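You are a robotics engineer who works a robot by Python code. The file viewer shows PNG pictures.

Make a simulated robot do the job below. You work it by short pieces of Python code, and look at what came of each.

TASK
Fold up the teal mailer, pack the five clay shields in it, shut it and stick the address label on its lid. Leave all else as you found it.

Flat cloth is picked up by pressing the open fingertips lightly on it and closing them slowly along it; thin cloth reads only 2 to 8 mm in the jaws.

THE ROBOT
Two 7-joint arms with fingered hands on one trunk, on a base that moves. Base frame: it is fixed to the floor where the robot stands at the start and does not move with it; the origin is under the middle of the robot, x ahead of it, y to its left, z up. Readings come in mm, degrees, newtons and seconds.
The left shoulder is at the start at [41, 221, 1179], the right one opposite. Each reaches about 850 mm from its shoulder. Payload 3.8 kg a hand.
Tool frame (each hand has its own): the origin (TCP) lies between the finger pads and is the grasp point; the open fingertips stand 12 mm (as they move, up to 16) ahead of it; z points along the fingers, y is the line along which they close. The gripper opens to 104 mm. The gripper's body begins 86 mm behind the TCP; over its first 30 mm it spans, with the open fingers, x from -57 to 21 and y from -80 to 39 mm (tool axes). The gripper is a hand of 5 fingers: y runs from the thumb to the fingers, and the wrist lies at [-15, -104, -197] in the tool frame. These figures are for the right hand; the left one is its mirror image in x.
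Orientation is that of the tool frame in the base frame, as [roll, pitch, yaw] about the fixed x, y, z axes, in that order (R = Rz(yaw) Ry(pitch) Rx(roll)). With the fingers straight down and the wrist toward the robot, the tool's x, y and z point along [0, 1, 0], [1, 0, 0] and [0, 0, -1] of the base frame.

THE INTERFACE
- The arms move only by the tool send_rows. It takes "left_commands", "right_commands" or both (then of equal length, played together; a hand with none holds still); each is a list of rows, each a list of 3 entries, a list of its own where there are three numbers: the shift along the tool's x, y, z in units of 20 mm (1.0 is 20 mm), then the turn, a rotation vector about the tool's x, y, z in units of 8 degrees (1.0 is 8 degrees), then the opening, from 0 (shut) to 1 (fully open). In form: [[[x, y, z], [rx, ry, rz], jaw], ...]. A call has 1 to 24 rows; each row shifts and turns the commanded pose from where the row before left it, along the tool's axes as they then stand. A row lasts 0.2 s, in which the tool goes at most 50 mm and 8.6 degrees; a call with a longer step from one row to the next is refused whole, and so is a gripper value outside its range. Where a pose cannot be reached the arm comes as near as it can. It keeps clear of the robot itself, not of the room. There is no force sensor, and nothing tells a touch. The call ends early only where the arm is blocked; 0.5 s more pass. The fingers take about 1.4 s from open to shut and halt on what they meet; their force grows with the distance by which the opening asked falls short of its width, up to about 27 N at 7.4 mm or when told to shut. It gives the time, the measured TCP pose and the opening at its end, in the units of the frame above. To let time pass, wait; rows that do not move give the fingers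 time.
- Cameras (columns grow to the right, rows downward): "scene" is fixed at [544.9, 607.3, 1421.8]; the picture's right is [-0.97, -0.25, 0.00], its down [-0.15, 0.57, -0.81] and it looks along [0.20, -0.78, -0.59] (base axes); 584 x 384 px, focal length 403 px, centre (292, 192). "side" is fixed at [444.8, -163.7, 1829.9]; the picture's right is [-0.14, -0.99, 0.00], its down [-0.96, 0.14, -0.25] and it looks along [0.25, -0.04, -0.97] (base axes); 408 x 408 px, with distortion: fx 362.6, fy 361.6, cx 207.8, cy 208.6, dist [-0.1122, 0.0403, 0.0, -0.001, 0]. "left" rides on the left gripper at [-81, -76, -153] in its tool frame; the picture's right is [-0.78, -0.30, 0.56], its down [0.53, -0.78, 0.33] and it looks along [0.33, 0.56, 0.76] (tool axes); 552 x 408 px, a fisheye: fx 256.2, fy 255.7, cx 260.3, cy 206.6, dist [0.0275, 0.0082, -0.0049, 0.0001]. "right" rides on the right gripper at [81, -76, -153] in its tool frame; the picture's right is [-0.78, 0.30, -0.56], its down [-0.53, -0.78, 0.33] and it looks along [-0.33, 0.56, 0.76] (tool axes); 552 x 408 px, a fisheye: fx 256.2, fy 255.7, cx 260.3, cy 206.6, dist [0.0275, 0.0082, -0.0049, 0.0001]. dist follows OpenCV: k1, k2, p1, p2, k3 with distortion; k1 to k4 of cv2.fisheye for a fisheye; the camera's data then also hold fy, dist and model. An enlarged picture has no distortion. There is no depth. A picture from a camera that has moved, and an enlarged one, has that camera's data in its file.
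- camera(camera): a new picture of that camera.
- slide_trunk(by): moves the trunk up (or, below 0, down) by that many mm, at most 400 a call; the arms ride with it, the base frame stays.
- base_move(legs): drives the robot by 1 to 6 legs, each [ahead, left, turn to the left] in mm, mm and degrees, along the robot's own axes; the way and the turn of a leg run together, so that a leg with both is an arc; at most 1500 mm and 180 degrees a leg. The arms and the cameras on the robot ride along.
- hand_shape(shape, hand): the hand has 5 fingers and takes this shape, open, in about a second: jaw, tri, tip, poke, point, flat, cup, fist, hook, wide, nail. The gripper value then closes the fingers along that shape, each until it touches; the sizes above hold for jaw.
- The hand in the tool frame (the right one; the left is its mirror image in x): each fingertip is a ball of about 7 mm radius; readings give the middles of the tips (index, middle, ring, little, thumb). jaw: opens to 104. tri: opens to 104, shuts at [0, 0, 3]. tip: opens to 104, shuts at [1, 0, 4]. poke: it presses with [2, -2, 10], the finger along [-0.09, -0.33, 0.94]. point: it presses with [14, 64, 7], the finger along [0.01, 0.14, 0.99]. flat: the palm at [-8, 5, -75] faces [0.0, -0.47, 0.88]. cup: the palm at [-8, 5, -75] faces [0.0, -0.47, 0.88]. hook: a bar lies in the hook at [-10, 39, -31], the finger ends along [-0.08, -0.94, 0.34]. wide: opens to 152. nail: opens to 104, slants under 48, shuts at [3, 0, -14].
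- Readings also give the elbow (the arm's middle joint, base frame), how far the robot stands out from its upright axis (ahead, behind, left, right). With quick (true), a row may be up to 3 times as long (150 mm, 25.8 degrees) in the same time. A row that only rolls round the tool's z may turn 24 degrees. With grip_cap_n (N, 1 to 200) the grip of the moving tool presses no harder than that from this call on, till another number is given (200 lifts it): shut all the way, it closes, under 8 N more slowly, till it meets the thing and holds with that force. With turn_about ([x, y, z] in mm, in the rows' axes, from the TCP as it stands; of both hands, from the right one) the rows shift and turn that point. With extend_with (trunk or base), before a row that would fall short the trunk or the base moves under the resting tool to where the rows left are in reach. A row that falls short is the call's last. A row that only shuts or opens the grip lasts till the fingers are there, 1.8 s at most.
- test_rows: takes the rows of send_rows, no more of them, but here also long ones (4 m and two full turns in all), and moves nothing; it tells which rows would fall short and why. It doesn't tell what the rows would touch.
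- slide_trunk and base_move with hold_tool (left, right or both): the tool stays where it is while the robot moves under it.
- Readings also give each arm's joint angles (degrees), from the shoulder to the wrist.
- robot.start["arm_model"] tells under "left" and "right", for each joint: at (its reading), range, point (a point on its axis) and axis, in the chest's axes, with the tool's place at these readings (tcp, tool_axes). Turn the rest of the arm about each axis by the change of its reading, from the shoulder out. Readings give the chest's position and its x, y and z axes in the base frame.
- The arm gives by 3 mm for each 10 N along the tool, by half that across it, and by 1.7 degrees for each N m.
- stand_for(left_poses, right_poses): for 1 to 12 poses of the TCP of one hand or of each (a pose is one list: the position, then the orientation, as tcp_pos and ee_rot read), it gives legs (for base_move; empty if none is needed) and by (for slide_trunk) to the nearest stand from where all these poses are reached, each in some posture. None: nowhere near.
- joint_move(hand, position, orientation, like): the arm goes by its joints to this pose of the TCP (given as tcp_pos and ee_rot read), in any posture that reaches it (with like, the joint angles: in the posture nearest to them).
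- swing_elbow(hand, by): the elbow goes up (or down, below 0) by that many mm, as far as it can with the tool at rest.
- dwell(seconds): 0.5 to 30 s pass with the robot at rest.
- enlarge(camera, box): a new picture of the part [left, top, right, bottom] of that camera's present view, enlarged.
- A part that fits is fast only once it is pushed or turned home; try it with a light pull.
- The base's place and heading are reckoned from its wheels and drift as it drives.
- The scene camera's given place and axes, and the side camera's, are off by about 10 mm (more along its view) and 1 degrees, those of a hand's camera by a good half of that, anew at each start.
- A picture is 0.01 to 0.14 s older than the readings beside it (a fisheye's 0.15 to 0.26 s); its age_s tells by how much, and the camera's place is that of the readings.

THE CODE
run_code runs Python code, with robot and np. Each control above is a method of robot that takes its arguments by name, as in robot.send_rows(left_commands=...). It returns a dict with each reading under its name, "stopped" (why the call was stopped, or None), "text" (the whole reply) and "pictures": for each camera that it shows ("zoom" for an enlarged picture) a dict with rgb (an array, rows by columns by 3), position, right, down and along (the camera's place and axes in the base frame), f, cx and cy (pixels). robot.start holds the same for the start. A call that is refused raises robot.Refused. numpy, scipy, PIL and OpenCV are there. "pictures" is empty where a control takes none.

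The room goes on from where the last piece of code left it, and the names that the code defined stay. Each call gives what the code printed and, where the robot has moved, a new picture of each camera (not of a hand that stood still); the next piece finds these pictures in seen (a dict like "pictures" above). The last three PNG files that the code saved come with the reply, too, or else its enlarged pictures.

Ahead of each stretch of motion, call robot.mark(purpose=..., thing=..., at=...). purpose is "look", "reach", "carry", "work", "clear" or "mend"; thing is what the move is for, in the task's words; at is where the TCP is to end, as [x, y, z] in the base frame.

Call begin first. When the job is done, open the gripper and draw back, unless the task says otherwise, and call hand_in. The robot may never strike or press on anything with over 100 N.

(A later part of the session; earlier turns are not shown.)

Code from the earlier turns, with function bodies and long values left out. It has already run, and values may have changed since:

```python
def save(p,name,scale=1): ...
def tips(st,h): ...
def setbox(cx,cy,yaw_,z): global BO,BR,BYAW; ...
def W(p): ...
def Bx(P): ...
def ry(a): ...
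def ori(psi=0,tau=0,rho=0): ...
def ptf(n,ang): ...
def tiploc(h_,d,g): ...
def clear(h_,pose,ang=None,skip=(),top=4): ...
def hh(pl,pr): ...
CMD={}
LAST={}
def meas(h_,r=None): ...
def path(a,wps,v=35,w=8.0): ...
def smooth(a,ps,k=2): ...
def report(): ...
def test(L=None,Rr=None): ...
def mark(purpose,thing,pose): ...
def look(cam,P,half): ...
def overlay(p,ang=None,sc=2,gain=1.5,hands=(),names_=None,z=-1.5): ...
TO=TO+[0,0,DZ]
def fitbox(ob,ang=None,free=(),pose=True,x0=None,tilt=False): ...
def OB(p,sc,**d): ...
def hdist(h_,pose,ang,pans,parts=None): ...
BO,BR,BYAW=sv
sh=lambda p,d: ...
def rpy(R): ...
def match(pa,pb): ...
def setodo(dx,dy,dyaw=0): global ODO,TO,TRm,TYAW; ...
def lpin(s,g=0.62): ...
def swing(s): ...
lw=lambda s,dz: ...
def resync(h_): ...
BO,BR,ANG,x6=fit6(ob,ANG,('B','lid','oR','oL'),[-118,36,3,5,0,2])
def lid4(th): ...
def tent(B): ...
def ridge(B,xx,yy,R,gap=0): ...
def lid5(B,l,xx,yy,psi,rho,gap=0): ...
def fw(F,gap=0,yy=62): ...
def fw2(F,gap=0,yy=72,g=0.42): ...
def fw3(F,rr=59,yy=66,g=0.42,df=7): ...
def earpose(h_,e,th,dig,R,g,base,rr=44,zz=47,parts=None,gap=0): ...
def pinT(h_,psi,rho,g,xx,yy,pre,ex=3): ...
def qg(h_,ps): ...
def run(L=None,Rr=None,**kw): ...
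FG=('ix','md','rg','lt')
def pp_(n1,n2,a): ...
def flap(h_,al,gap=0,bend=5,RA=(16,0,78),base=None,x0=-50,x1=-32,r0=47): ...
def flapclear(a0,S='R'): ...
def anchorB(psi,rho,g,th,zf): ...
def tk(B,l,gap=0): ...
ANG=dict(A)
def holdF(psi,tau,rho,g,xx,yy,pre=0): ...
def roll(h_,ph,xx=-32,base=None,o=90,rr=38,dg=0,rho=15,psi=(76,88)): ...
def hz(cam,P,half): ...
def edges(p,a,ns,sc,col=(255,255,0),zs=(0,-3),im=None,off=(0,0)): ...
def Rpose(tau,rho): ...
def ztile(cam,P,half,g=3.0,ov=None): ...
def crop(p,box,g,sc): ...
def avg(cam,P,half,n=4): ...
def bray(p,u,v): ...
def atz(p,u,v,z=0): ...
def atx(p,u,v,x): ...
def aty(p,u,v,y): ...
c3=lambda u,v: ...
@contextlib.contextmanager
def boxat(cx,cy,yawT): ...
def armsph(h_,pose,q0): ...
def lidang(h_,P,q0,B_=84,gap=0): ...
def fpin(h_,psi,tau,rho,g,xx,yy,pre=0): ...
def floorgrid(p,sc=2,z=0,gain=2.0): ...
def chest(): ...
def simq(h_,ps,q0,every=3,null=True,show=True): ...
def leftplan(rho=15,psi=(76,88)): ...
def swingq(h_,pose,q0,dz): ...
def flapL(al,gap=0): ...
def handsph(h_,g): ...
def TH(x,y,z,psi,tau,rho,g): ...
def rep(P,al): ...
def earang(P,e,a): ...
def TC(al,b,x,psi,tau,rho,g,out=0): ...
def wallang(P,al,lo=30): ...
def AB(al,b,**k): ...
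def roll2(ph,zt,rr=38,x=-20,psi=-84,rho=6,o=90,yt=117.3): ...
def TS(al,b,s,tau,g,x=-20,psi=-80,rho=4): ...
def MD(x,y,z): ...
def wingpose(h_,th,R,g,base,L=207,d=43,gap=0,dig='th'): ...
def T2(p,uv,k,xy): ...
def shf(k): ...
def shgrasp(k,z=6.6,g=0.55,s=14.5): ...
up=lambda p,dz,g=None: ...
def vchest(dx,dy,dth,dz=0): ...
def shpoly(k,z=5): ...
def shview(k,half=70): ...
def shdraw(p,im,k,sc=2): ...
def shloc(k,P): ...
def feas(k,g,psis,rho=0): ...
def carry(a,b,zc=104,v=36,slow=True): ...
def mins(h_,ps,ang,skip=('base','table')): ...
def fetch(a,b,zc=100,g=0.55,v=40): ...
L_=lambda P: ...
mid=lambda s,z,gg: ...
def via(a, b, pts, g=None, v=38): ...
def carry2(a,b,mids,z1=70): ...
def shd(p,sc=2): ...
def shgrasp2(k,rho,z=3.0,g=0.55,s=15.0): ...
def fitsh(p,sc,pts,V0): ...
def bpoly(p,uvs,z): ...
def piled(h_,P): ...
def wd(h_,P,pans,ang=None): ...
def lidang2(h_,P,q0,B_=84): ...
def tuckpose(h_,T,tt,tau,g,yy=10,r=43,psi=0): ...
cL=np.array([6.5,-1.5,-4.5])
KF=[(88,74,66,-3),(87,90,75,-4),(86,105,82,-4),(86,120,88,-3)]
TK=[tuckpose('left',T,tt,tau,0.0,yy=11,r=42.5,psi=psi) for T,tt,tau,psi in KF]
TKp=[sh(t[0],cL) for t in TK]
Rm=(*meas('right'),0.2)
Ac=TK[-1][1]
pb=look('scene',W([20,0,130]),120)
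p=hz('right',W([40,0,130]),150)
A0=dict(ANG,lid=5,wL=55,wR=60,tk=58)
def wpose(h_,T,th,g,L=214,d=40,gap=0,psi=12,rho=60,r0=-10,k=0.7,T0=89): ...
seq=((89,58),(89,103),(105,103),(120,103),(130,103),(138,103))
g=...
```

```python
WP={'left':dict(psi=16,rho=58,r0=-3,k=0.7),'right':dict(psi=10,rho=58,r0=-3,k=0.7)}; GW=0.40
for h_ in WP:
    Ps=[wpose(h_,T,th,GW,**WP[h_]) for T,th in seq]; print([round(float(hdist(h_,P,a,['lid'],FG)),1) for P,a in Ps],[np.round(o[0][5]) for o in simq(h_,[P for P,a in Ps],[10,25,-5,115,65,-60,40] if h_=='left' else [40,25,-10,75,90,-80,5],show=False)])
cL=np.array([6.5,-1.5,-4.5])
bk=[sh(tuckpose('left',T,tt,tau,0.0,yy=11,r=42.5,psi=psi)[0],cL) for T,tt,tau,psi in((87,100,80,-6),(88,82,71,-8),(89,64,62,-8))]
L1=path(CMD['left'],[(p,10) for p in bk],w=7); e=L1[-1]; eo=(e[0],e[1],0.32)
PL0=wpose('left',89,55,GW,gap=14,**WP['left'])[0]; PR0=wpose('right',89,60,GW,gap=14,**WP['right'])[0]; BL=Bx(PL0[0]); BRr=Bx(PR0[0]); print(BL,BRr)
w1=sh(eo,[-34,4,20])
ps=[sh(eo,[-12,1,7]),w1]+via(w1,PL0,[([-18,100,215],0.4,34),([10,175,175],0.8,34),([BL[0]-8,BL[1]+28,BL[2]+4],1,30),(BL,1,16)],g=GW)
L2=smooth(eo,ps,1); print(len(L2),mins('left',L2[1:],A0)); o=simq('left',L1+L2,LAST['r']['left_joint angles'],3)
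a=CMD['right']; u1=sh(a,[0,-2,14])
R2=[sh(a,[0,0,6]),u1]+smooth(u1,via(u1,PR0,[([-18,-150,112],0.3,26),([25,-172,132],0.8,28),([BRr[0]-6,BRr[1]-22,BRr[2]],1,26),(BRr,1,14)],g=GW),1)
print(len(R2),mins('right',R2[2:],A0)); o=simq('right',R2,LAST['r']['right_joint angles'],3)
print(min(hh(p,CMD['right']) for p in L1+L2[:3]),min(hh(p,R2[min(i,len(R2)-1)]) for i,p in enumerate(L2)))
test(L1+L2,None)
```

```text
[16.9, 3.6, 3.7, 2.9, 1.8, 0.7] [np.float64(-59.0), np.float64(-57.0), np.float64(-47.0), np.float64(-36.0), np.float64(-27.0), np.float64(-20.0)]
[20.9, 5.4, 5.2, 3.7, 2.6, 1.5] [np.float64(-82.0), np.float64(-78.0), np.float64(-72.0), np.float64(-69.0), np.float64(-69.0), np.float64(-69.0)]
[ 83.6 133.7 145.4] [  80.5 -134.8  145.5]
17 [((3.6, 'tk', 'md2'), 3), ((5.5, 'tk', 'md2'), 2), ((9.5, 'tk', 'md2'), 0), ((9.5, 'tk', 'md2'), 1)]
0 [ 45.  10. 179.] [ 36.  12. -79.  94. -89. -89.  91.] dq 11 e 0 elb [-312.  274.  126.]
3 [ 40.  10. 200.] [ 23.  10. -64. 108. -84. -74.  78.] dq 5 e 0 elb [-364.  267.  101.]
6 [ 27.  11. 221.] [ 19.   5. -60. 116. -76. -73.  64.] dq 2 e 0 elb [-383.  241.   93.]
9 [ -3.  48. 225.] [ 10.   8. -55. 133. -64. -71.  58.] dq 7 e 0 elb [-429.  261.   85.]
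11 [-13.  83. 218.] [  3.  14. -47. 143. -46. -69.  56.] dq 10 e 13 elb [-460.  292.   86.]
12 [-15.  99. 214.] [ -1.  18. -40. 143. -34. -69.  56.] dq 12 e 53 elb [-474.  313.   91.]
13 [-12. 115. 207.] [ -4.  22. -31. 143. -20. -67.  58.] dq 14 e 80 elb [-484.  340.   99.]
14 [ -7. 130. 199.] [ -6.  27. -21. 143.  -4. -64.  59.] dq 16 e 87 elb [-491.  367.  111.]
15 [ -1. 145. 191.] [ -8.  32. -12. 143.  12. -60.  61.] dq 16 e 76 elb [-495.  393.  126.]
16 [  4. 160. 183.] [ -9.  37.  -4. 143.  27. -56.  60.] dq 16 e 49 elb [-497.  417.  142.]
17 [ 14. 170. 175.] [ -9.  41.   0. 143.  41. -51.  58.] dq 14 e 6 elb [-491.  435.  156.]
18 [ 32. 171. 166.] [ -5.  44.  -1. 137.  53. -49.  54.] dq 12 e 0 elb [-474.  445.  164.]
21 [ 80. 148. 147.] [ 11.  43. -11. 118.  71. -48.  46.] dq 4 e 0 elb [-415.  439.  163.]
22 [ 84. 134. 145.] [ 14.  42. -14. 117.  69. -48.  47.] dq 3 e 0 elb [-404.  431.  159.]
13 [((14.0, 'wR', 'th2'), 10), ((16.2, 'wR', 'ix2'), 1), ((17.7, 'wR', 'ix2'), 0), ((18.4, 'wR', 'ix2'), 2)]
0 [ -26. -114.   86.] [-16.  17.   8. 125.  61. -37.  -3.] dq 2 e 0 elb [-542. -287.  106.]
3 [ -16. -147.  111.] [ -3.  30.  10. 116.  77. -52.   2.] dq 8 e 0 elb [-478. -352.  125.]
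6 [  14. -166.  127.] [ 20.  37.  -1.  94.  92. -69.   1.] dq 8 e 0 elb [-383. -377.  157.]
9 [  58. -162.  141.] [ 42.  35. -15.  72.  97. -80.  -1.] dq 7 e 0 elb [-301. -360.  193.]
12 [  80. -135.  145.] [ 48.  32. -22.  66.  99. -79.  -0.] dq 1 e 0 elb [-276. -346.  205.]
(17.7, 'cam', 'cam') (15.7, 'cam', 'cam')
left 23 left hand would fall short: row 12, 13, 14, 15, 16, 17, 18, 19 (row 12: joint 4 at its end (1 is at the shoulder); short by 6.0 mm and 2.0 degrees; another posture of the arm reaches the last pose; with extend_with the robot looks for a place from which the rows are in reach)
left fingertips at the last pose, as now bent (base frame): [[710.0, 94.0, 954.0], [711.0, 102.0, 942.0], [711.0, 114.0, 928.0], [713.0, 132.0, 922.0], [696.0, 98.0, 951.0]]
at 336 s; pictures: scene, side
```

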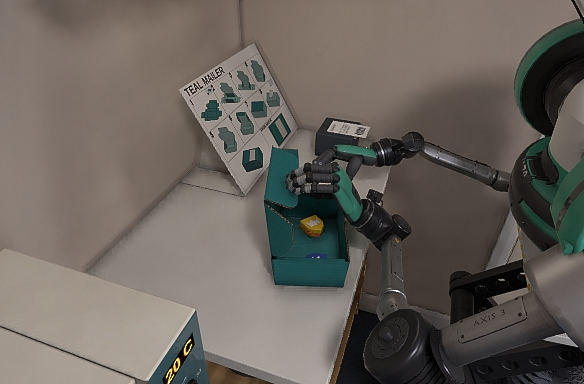

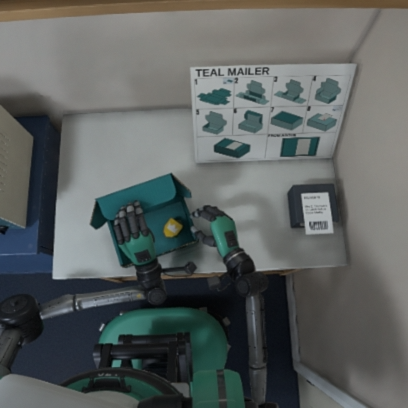

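```python
eo=(e[0],e[1],GW); Be=Bx(e[0]); print(Be)
ps=via(eo,PL0,[([Be[0]+2,60,Be[2]+4],0.0,28),([Be[0]+14,112,Be[2]+6],0.12,26),([78,160,200],0.55,28),([92,166,160],0.92,26),(BL,1,16)],g=GW)
L2=smooth(eo,ps,1); A1=dict(A0,tk=60)
for p in L2: print(np.round(Bx(p[0])),clear('left',sh(p,[-5,1,4]),A1,('base','table'),2))
o=simq('left',L1+L2,LAST['r']['left_joint angles'],3); print(min(hh(p,R2[min(i,len(R2)-1)]) for i,p in enumerate(L2)))
test(L1+L2,None)
```

```text
[ 41.8   9.9 212.1]
[ 43.  35. 214.] [(18.2, 'tk', 'ix2'), (40.7, 'lid', 'th2')]
[ 45.  58. 216.] [(17.2, 'tk', 'th1'), (39.3, 'lid', 'th2')]
[ 48.  77. 217.] [(14.4, 'tk', 'th2'), (35.2, 'wL', 'th2')]
[ 52.  95. 217.] [(13.3, 'tk', 'th2'), (23.0, 'wL', 'th2')]
[ 56. 110. 217.] [(15.3, 'wL', 'th2'), (18.6, 'tk', 'th2')]
[ 60. 122. 214.] [(12.5, 'wL', 'th2'), (26.9, 'tk', 'th2')]
[ 65. 131. 211.] [(13.2, 'wL', 'th2'), (35.1, 'tk', 'th2')]
[ 69. 141. 207.] [(17.5, 'wL', 'th2'), (40.8, 'lid', 'ix2')]
[ 74. 150. 204.] [(24.2, 'wL', 'th2'), (46.4, 'lid', 'ix2')]
[ 78. 158. 199.] [(30.0, 'wL', 'th2'), (51.3, 'lid', 'ix2')]
[ 81. 161. 192.] [(32.2, 'wL', 'th2'), (52.9, 'lid', 'ix2')]
[ 84. 162. 184.] [(33.2, 'wL', 'th2'), (53.8, 'lid', 'ix2')]
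[ 86. 164. 176.] [(35.2, 'wL', 'th2'), (55.6, 'lid', 'ix2')]
[ 89. 165. 168.] [(38.3, 'wL', 'th2'), (57.3, 'lid', 'ix2')]
[ 91. 163. 161.] [(38.4, 'wL', 'th2'), (55.9, 'lid', 'ix2')]
[ 89. 155. 155.] [(31.8, 'wL', 'th2'), (48.2, 'lid', 'ix2')]
[ 86. 144. 150.] [(21.9, 'wL', 'th2'), (37.8, 'lid', 'ix2')]
[ 84. 134. 145.] [(11.9, 'wL', 'th2'), (28.0, 'lid', 'ix2')]
0 [ 45.  10. 179.] [ 36.  12. -79.  94. -89. -89.  91.] dq 11 e 0 elb [-312.  274.  126.]
3 [ 40.  10. 200.] [ 23.  10. -64. 108. -84. -74.  78.] dq 5 e 0 elb [-364.  267.  101.]
6 [ 43.  35. 214.] [ 18.   9. -57. 119. -74. -71.  65.] dq 5 e 0 elb [-388.  265.   93.]
9 [ 52.  95. 217.] [ 10.  18. -47. 132. -62. -65.  62.] dq 6 e 0 elb [-423.  310.   93.]
12 [ 65. 131. 211.] [  6.  24. -31. 141. -30. -62.  59.] dq 13 e 0 elb [-438.  349.  103.]
15 [ 78. 158. 199.] [  5.  35. -13. 141.  12. -58.  59.] dq 13 e 0 elb [-437.  403.  132.]
18 [ 86. 164. 176.] [  7.  43.  -7. 131.  44. -51.  56.] dq 10 e 0 elb [-430.  437.  158.]
21 [ 89. 155. 155.] [ 11.  45. -11. 120.  67. -48.  48.] dq 3 e 0 elb [-415.  444.  168.]
23 [ 84. 134. 145.] [ 14.  42. -14. 117.  69. -48.  47.] dq 2 e 0 elb [-404.  433.  160.]
(41.6, 'cam', 'cam')
left 24 every row is in reach
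left fingertips at the last pose, as now bent (base frame): [[710.0, 93.0, 954.0], [711.0, 102.0, 941.0], [711.0, 114.0, 928.0], [713.0, 131.0, 922.0], [696.0, 98.0, 951.0]]
at 336 s; pictures: scene, side
```

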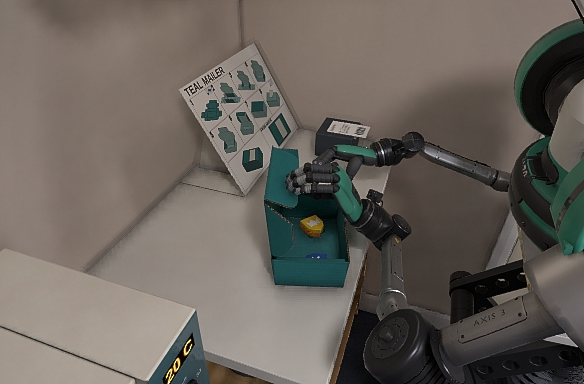

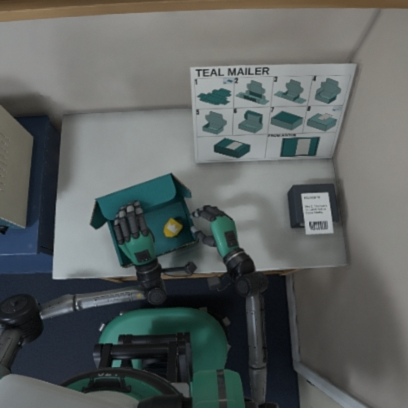

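```python
mark('clear','teal mailer: tuck flap',L2[4]); r=run(L1+[eo],None); r=run([eo],None)
pb=look('scene',W([20,0,140]),120); save(overlay(pb,A0,2,1.6,('left',),names_=['F','lid','wL','tk','oL']),'b.png')
p=hz('right',W([40,0,150]),150); save(overlay(p,A0,1.5,2,names_=['F','lid','wR','tk']),'c.png')
```

```text
left tcpB [ 37.6  11.9 213.3] err [-4.2  2.   1.3] rot [-0.  -0.3 -0.1] gap 39.7 q [ 44.  15. -78. 115. -59. -93.  74.] elbT [-279.  291.  149.]
right tcpB [ -26.4 -114.9   86.1] err [-0.2 -1.2  6. ] rot [ 0.2 -0.2  0.1] gap 23.4 q [-16.  15.   9. 125.  62. -38.  -5.] elbT [-541. -278.  103.]
left tcpB [ 37.6  12.  213.2] err [-4.2  2.1  1.2] rot [-0.  -0.3 -0.1] gap 39.7 q [ 44.  15. -78. 115. -59. -93.  74.] elbT [-279.  291.  149.]
right tcpB [ -26.4 -114.9   86.1] err [-0.2 -1.2  6. ] rot [ 0.2 -0.2  0.1] gap 23.2 q [-16.  15.   9. 125.  62. -38.  -5.] elbT [-541. -278.  103.]
at 340 s; pictures: scene, left, side, b.png, c.png
```

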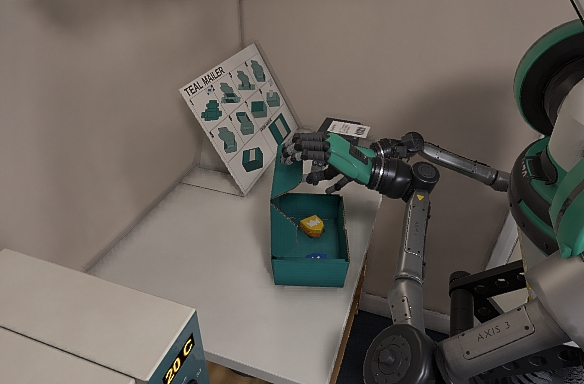

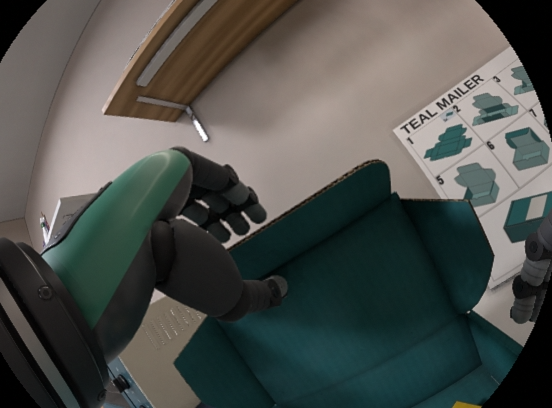

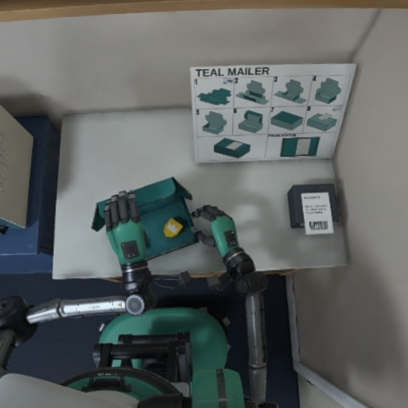

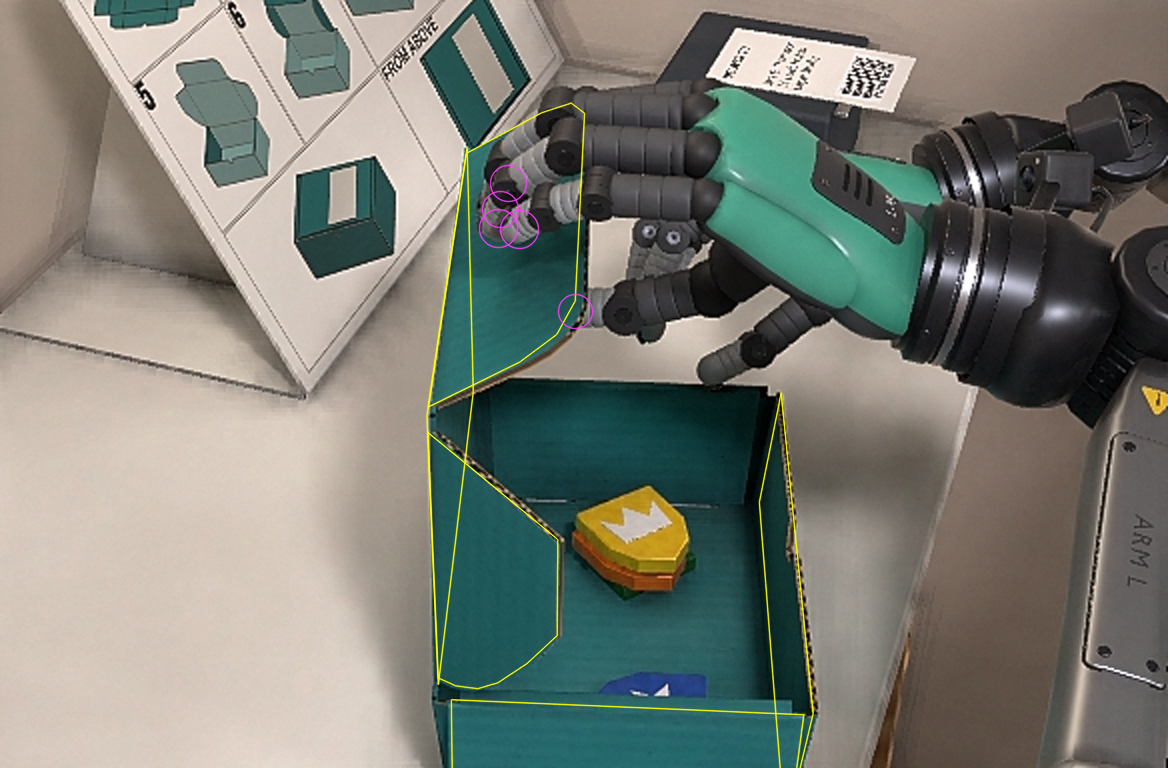

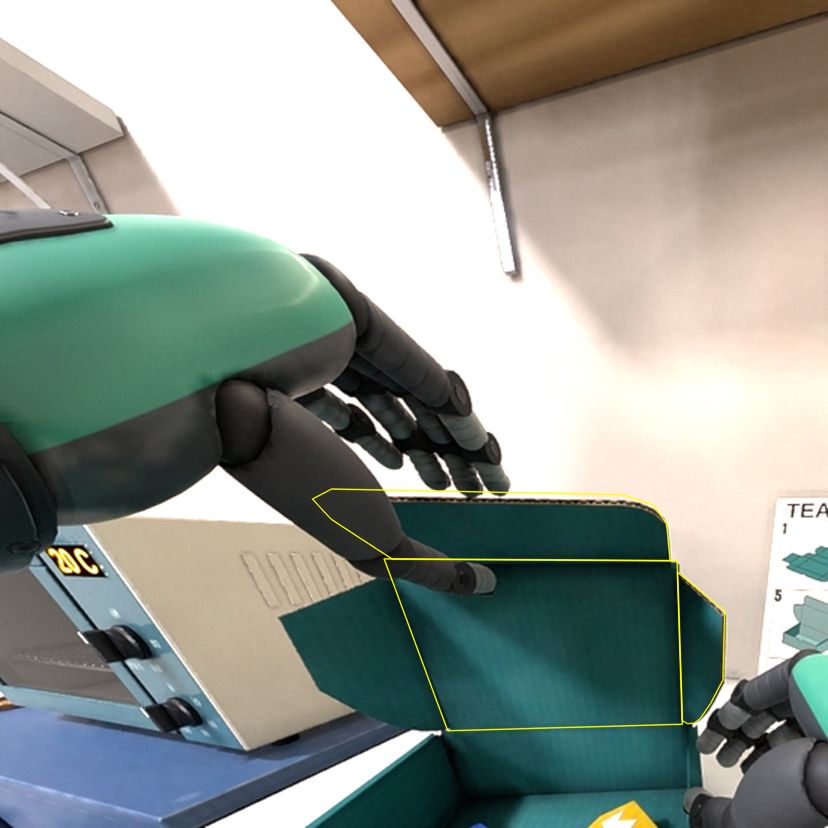

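```python
A0['tk']=65; ANG.update(A0)
L2b=[sh(p,[3*min(1,(i+1)/3),0,3 if 1<i<10 else 0]) for i,p in enumerate(L2)]; print(mins('left',[sh(p,[-4,2,1]) for p in L2b],A0))
mark('reach','teal mailer: both lid wings',L2b[-1]); r=run(L2b+[L2b[-1]],R2)
pa=avg('side',W([20,0,80]),70,2); save(overlay(pa,ANG,2.4,1.9,('right','left'),names_=['F','lid','wR','wL','tk','sR','sL']),'a.png')
pb=avg('scene',W([20,0,110]),120,2); save(overlay(pb,ANG,2,1.6,('left',),names_=['F','lid','wL','tk','oL','sR']),'b.png')
p=hz('right',W([40,-90,120]),110); pl=hz('left',W([40,90,120]),110)
save(np.hstack([overlay(pl,ANG,1.4,2,('left',),names_=['sL','lid','wL']),overlay(p,ANG,1.4,2,('right',),names_=['sR','lid','wR'])]),'c.png')
```

```text
[((7.5, 'tk', 'th1'), 2), ((8.1, 'tk', 'th2'), 3), ((11.7, 'wL', 'th2'), 5), ((12.9, 'tk', 'th1'), 1)]
left tcpB [ 83.6 136.1 147.3] err [-3.   2.4  1.9] rot [ 0.2 -0.2  0.1] gap 39.8 q [ 46.  69. -58. 118.  78. -21.  62.] elbT [-367.  508.  289.]
right tcpB [  80.4 -133.6  148.6] err [-0.1  1.2  3.1] rot [-0.2  0.   0.1] gap 41.3 q [ 45.  26. -11.  68.  89. -85.   1.] elbT [-273. -324.  189.]
at 345 s; pictures: scene, right, left, side, a.png, b.png, c.png
```

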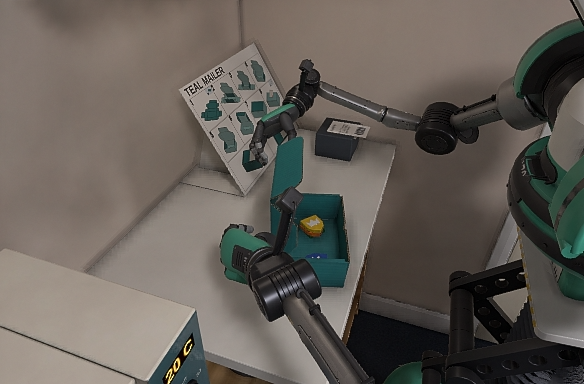

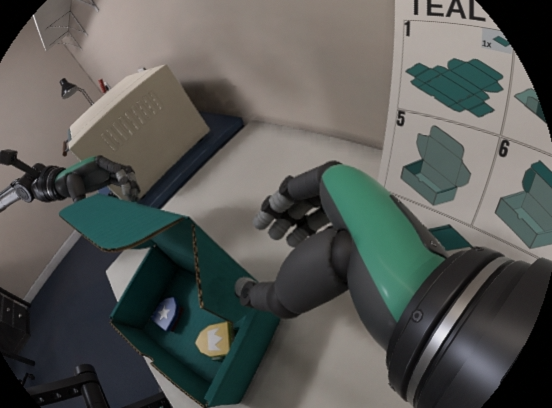

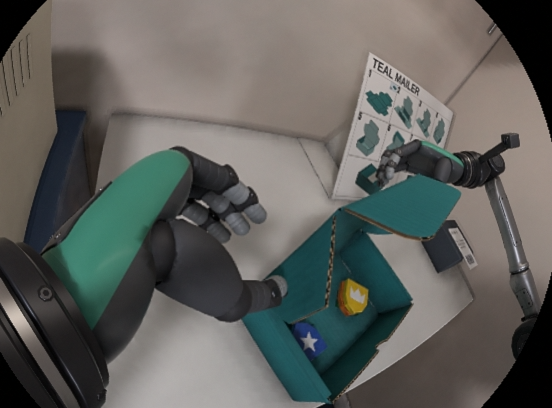

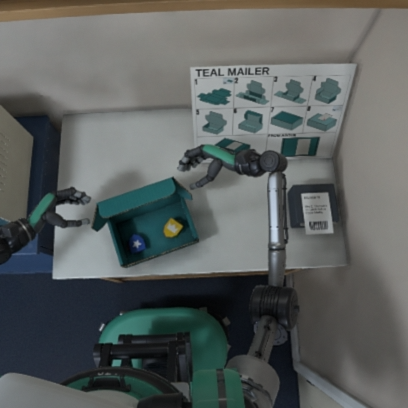

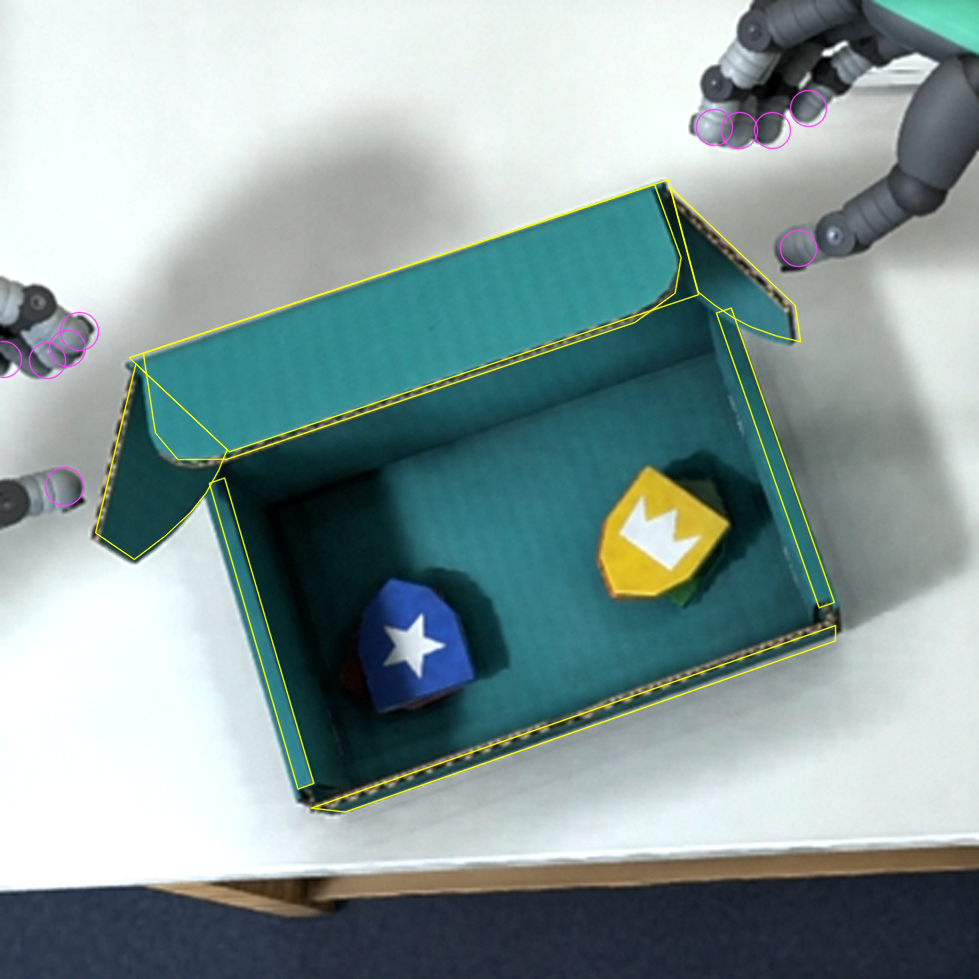

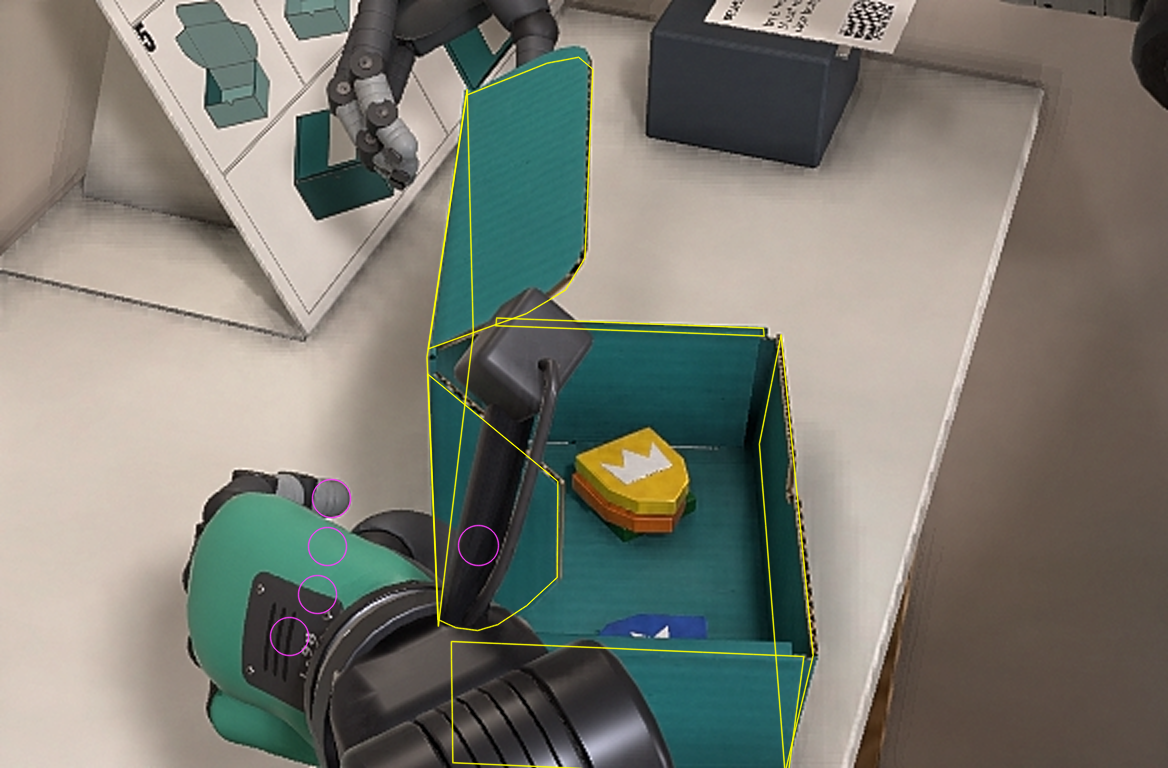

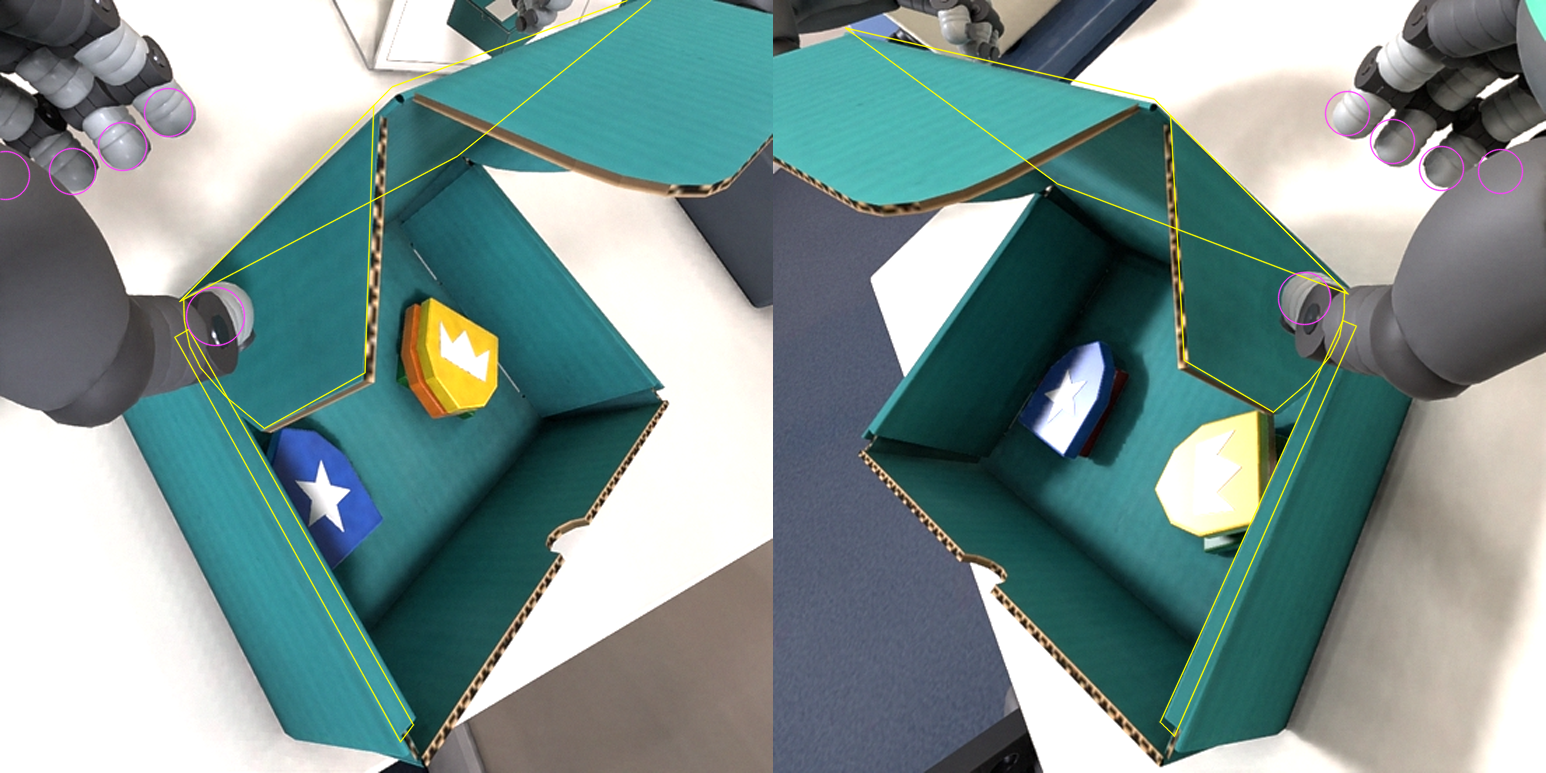

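```python
setbox(BO[0]-0.5,BO[1],BYAW+0.35,TO[2])
mark('reach','teal mailer: both lid wings',CMD['left']); r=robot.swing_elbow(hand='left',by=-165); LAST['r']=r; print(r['stopped']); report()
off={h_:(CMD[h_][0]-meas(h_)[0])@BR for h_ in CMD}; print(off)
def both(seqs): 
    P={h_:[sh(wpose(h_,T,(th if h_=='left' else max(th,60)),GW,gap=gp_,**WP[h_])[0],off[h_]) for T,th,gp_ in seqs] for h_ in WP}; return P['left'],P['right']
Lq,Rq=both([(89.5,55,7),(89.5,55,1.5),(89.5,64,0),(89.5,73,0),(90,82,0),(91,91,0),(94,98,0),(99,99,0),(104,99,0)])
Lq2,Rq2=both([(T,99,0) for T in(109,114,119,124,129,133,137)])
o=simq('left',Lq+Lq2,r['left_joint angles'],3,null=False); print(mins('left',Lq+Lq2,None)); assert max(x[1] for x in o)<16 and max(x[0][5] for x in o)<-8
mark('work','teal mailer: fold both wings in and shut the lid',Lq2[-1]); r=run(Lq+[Lq[-1]],Rq+[Rq[-1]]); Ac=dict(A0,lid=20,wL=102,wR=102)
pa=look('side',W([20,0,80]),70); save(overlay(pa,Ac,2.4,1.9,('right','left'),names_=['F','lid','wR','wL','tk','sR','sL']),'a.png')
p=hz('right',W([30,-90,110]),100); pl=hz('left',W([30,90,110]),100)
save(np.hstack([overlay(pl,Ac,1.4,2,('left',),names_=['sL','lid','wL']),overlay(p,Ac,1.4,2,('right',),names_=['sR','lid','wR'])]),'c.png')
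```

```text
None
left tcpB [ 84.7 135.3 146.9] err [-3.2  2.2  1.5] rot [ 0.2 -0.1  0.1] gap 39.8 q [ 11.  30.  -6. 118.  64. -58.  42.] elbT [-411.  390.  126.]
right tcpB [  78.2 -136.2  147.2] err [-1.9 -0.8  1.7] rot [-0.1  0.  -0.1] gap 41.3 q [ 45.  26. -11.  68.  89. -85.   1.] elbT [-273. -324.  189.]
{'left': array([ 3.2, -2.2, -1.5]), 'right': array([ 1.9,  0.8, -1.7])}
0 [ 82. 126. 144.] [ 11.  29.  -8. 118.  62. -57.  43.] dq 2 e 0 elb [-411.  383.  124.]
3 [ 70. 110. 144.] [ 11.  28. -10. 119.  58. -57.  45.] dq 1 e 0 elb [-412.  376.  120.]
6 [ 59.  93. 142.] [ 10.  26. -12. 121.  53. -54.  46.] dq 2 e 0 elb [-417.  368.  114.]
9 [ 40.  92. 133.] [  2.  27. -13. 126.  48. -45.  39.] dq 3 e 0 elb [-452.  370.  112.]
12 [ 24.  92. 119.] [ -5.  28. -15. 128.  44. -33.  30.] dq 4 e 0 elb [-482.  374.  114.]
15 [ 14.  92. 104.] [ -9.  30. -18. 127.  42. -22.  23.] dq 4 e 0 elb [-500.  382.  121.]
[((68.7, 'oven', 'flange'), 0), ((74.1, 'oven', 'flange'), 1), ((81.3, 'oven', 'wrist'), 2), ((86.6, 'oven', 'wrist'), 3)]
left tcpB [ 42.5  94.3 138.3] err [-3.2  2.   1.8] rot [-0.2 -0.  -0.2] gap 41.2 q [  4.  28. -12. 126.  50. -48.  42.] elbT [-443.  370.  111.]
right tcpB [ 43.9 -96.3 139. ] err [-1.   0.3  2.7] rot [ 0.1 -0.1 -0.1] gap 42.4 q [ 30.  26.  -6.  86.  91. -78.  -3.] elbT [-331. -328.  147.]
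at 349 s; pictures: scene, right, left, side, a.png, c.png
```

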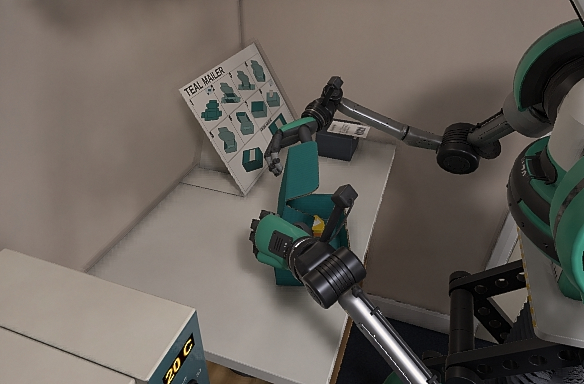

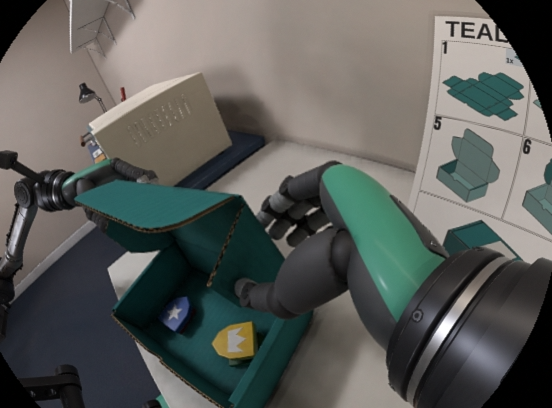

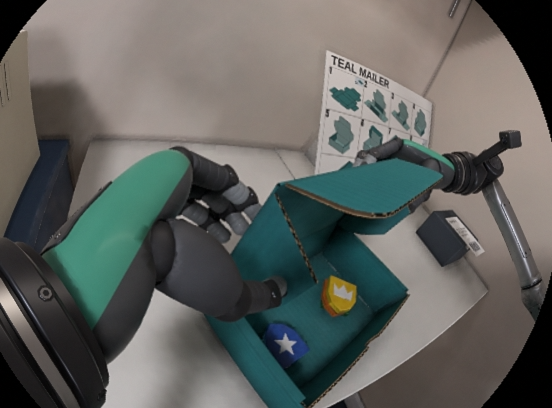

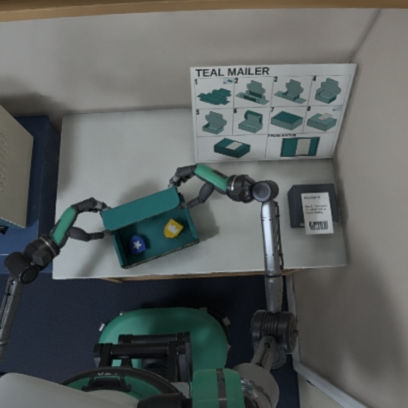

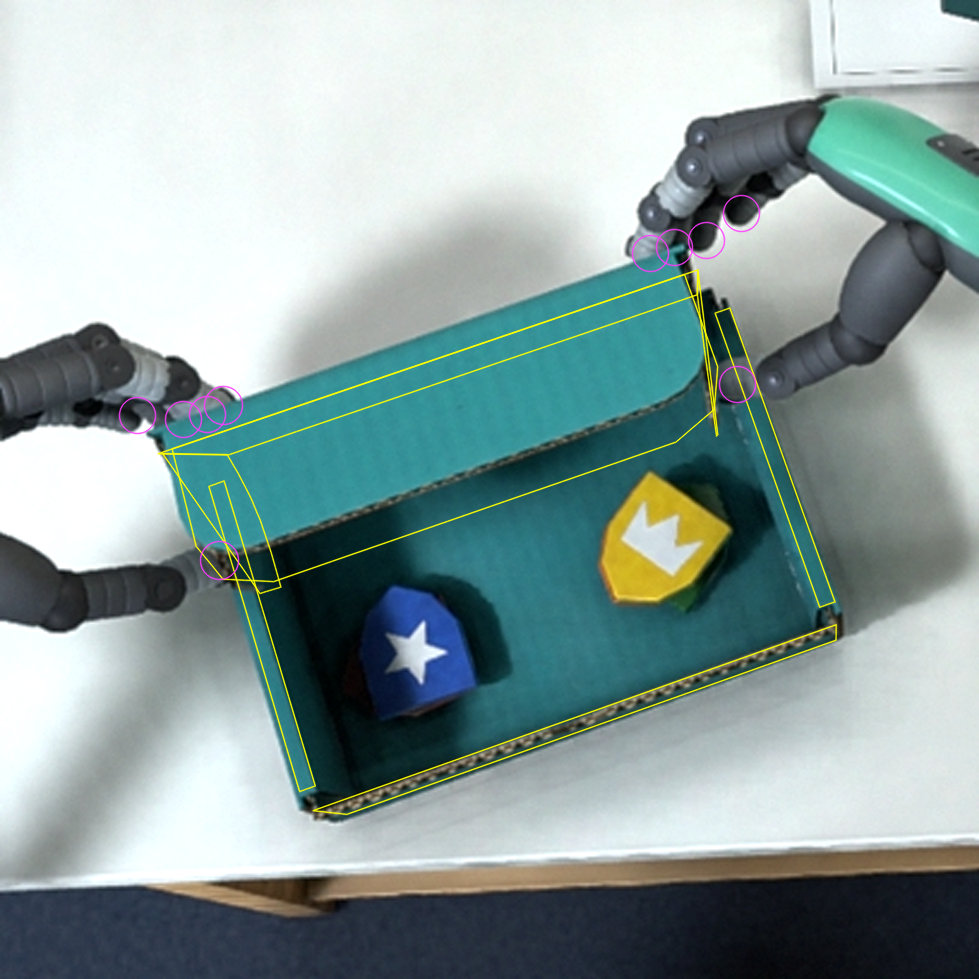

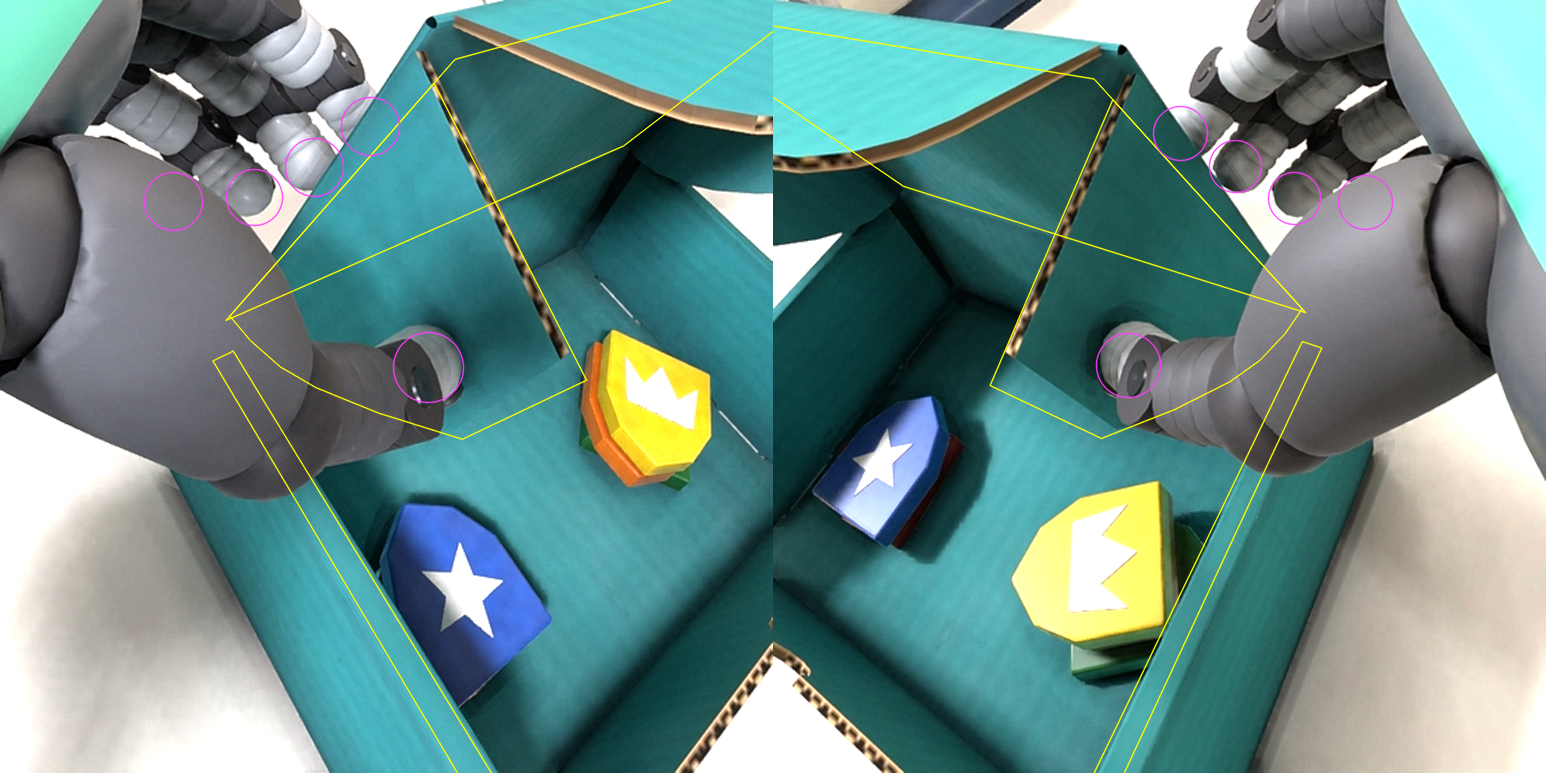

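```python
o1=pl['rgb'].shape[1]*1.4
ob=OB(pa,2.4,fRm=(839,626),fLm=(317,815),lidR=(684,247))
ob+=[(pl,('wL',237,156,-1.5),563/1.4,355/1.4),(pl,('lid',264.5,98,-1.5),432/1.4,22/1.4),(pl,('wL',257,99,-1.5),422/1.4,53/1.4),(p,('wR',237,-156,-1.5),(1012-o1)/1.4,354/1.4),(p,('lid',264.5,-98,-1.5),(1122-o1)/1.4,50/1.4),(p,('wR',257,-99,-1.5),(1131-o1)/1.4,76/1.4)]
x,A=fitbox(ob,Ac,('lid','wL','wR')); print((x[:2]-BO[:2])@BR[:2,:2]); setbox(x[0],x[1],x[2],TO[2]); ANG.update(A)
for h_,w in(('left','wL'),('right','wR')):
    Rt,t_=ptf(w,ANG); Rl,tl=ptf('lid',ANG); Q=Bx(tips(LAST['r'],h_)); print(h_,'thumb on wing',np.round((Q[4]-t_)@Rt,1),'fingers on lid',np.round((Q[:2]-tl)@Rl,1).tolist())
```

```text
centre T [-56.8 -34.4  -0. ] yawT 17.46 pitch 0.0 {'lid': 15.7, 'wL': 96.0, 'wR': 97.5} res [-0.1 -0.3 -0.1 -0.3  2.5  0.7  0.6  0.6 -0.  -0.  -0.9  0.  -0.1  0.2 -1.2 -1.8 -0.3 -1.6]
[-1.2 -0.5]
left thumb on wing [210.9 142.2  -8.3] fingers on lid [[213.5, 80.4, -9.9], [198.5, 89.5, -11.0]]
right thumb on wing [ 211.2 -144.3   -8.5] fingers on lid [[214.5, -84.8, -11.2], [199.3, -94.1, -12.9]]
at 349 s; pictures: none, as the robot has not moved
```

```python
def both(seqs): 
    P={h_:[sh(wpose(h_,T,th,GW,L=L,**WP[h_])[0],off[h_]) for T,th,L in seqs] for h_ in WP}; return P['left'],P['right']
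Lq2,Rq2=both([(107,102,213.5),(111,102,213),(115,102,212.5),(119,102,212),(123,102,212),(126,102,212)])
r=run(Lq2+[Lq2[-1]],Rq2+[Rq2[-1]]); Ac=dict(ANG,lid=38,wL=100,wR=100)
pa=look('side',W([10,0,80]),66); save(overlay(pa,Ac,2.4,1.9,('right','left'),names_=['F','lid','tk','sR','sL']),'a.png')
p=hz('right',W([20,-95,90]),90); pl=hz('left',W([20,95,90]),90)
save(np.hstack([overlay(pl,Ac,1.4,2.2,('left',),names_=['sL','lid','wL']),overlay(p,Ac,1.4,2.2,('right',),names_=['sR','lid','wR'])]),'c.png')
```

```text
left tcpB [ 19.8  92.9 117.1] err [-3.4  2.8  2.2] rot [-0.  -0.  -0.1] gap 42.0 q [ -6.  29. -16. 129.  42. -31.  31.] elbT [-490.  376.  116.]
right tcpB [ 21.9 -95.3 116.8] err [-0.4 -0.8  2. ] rot [ 0.   0.2 -0.2] gap 42.0 q [ 20.  23.   1.  90.  96. -74. -22.] elbT [-374. -312.  121.]
at 351 s; pictures: scene, right, left, side, a.png, c.png
```

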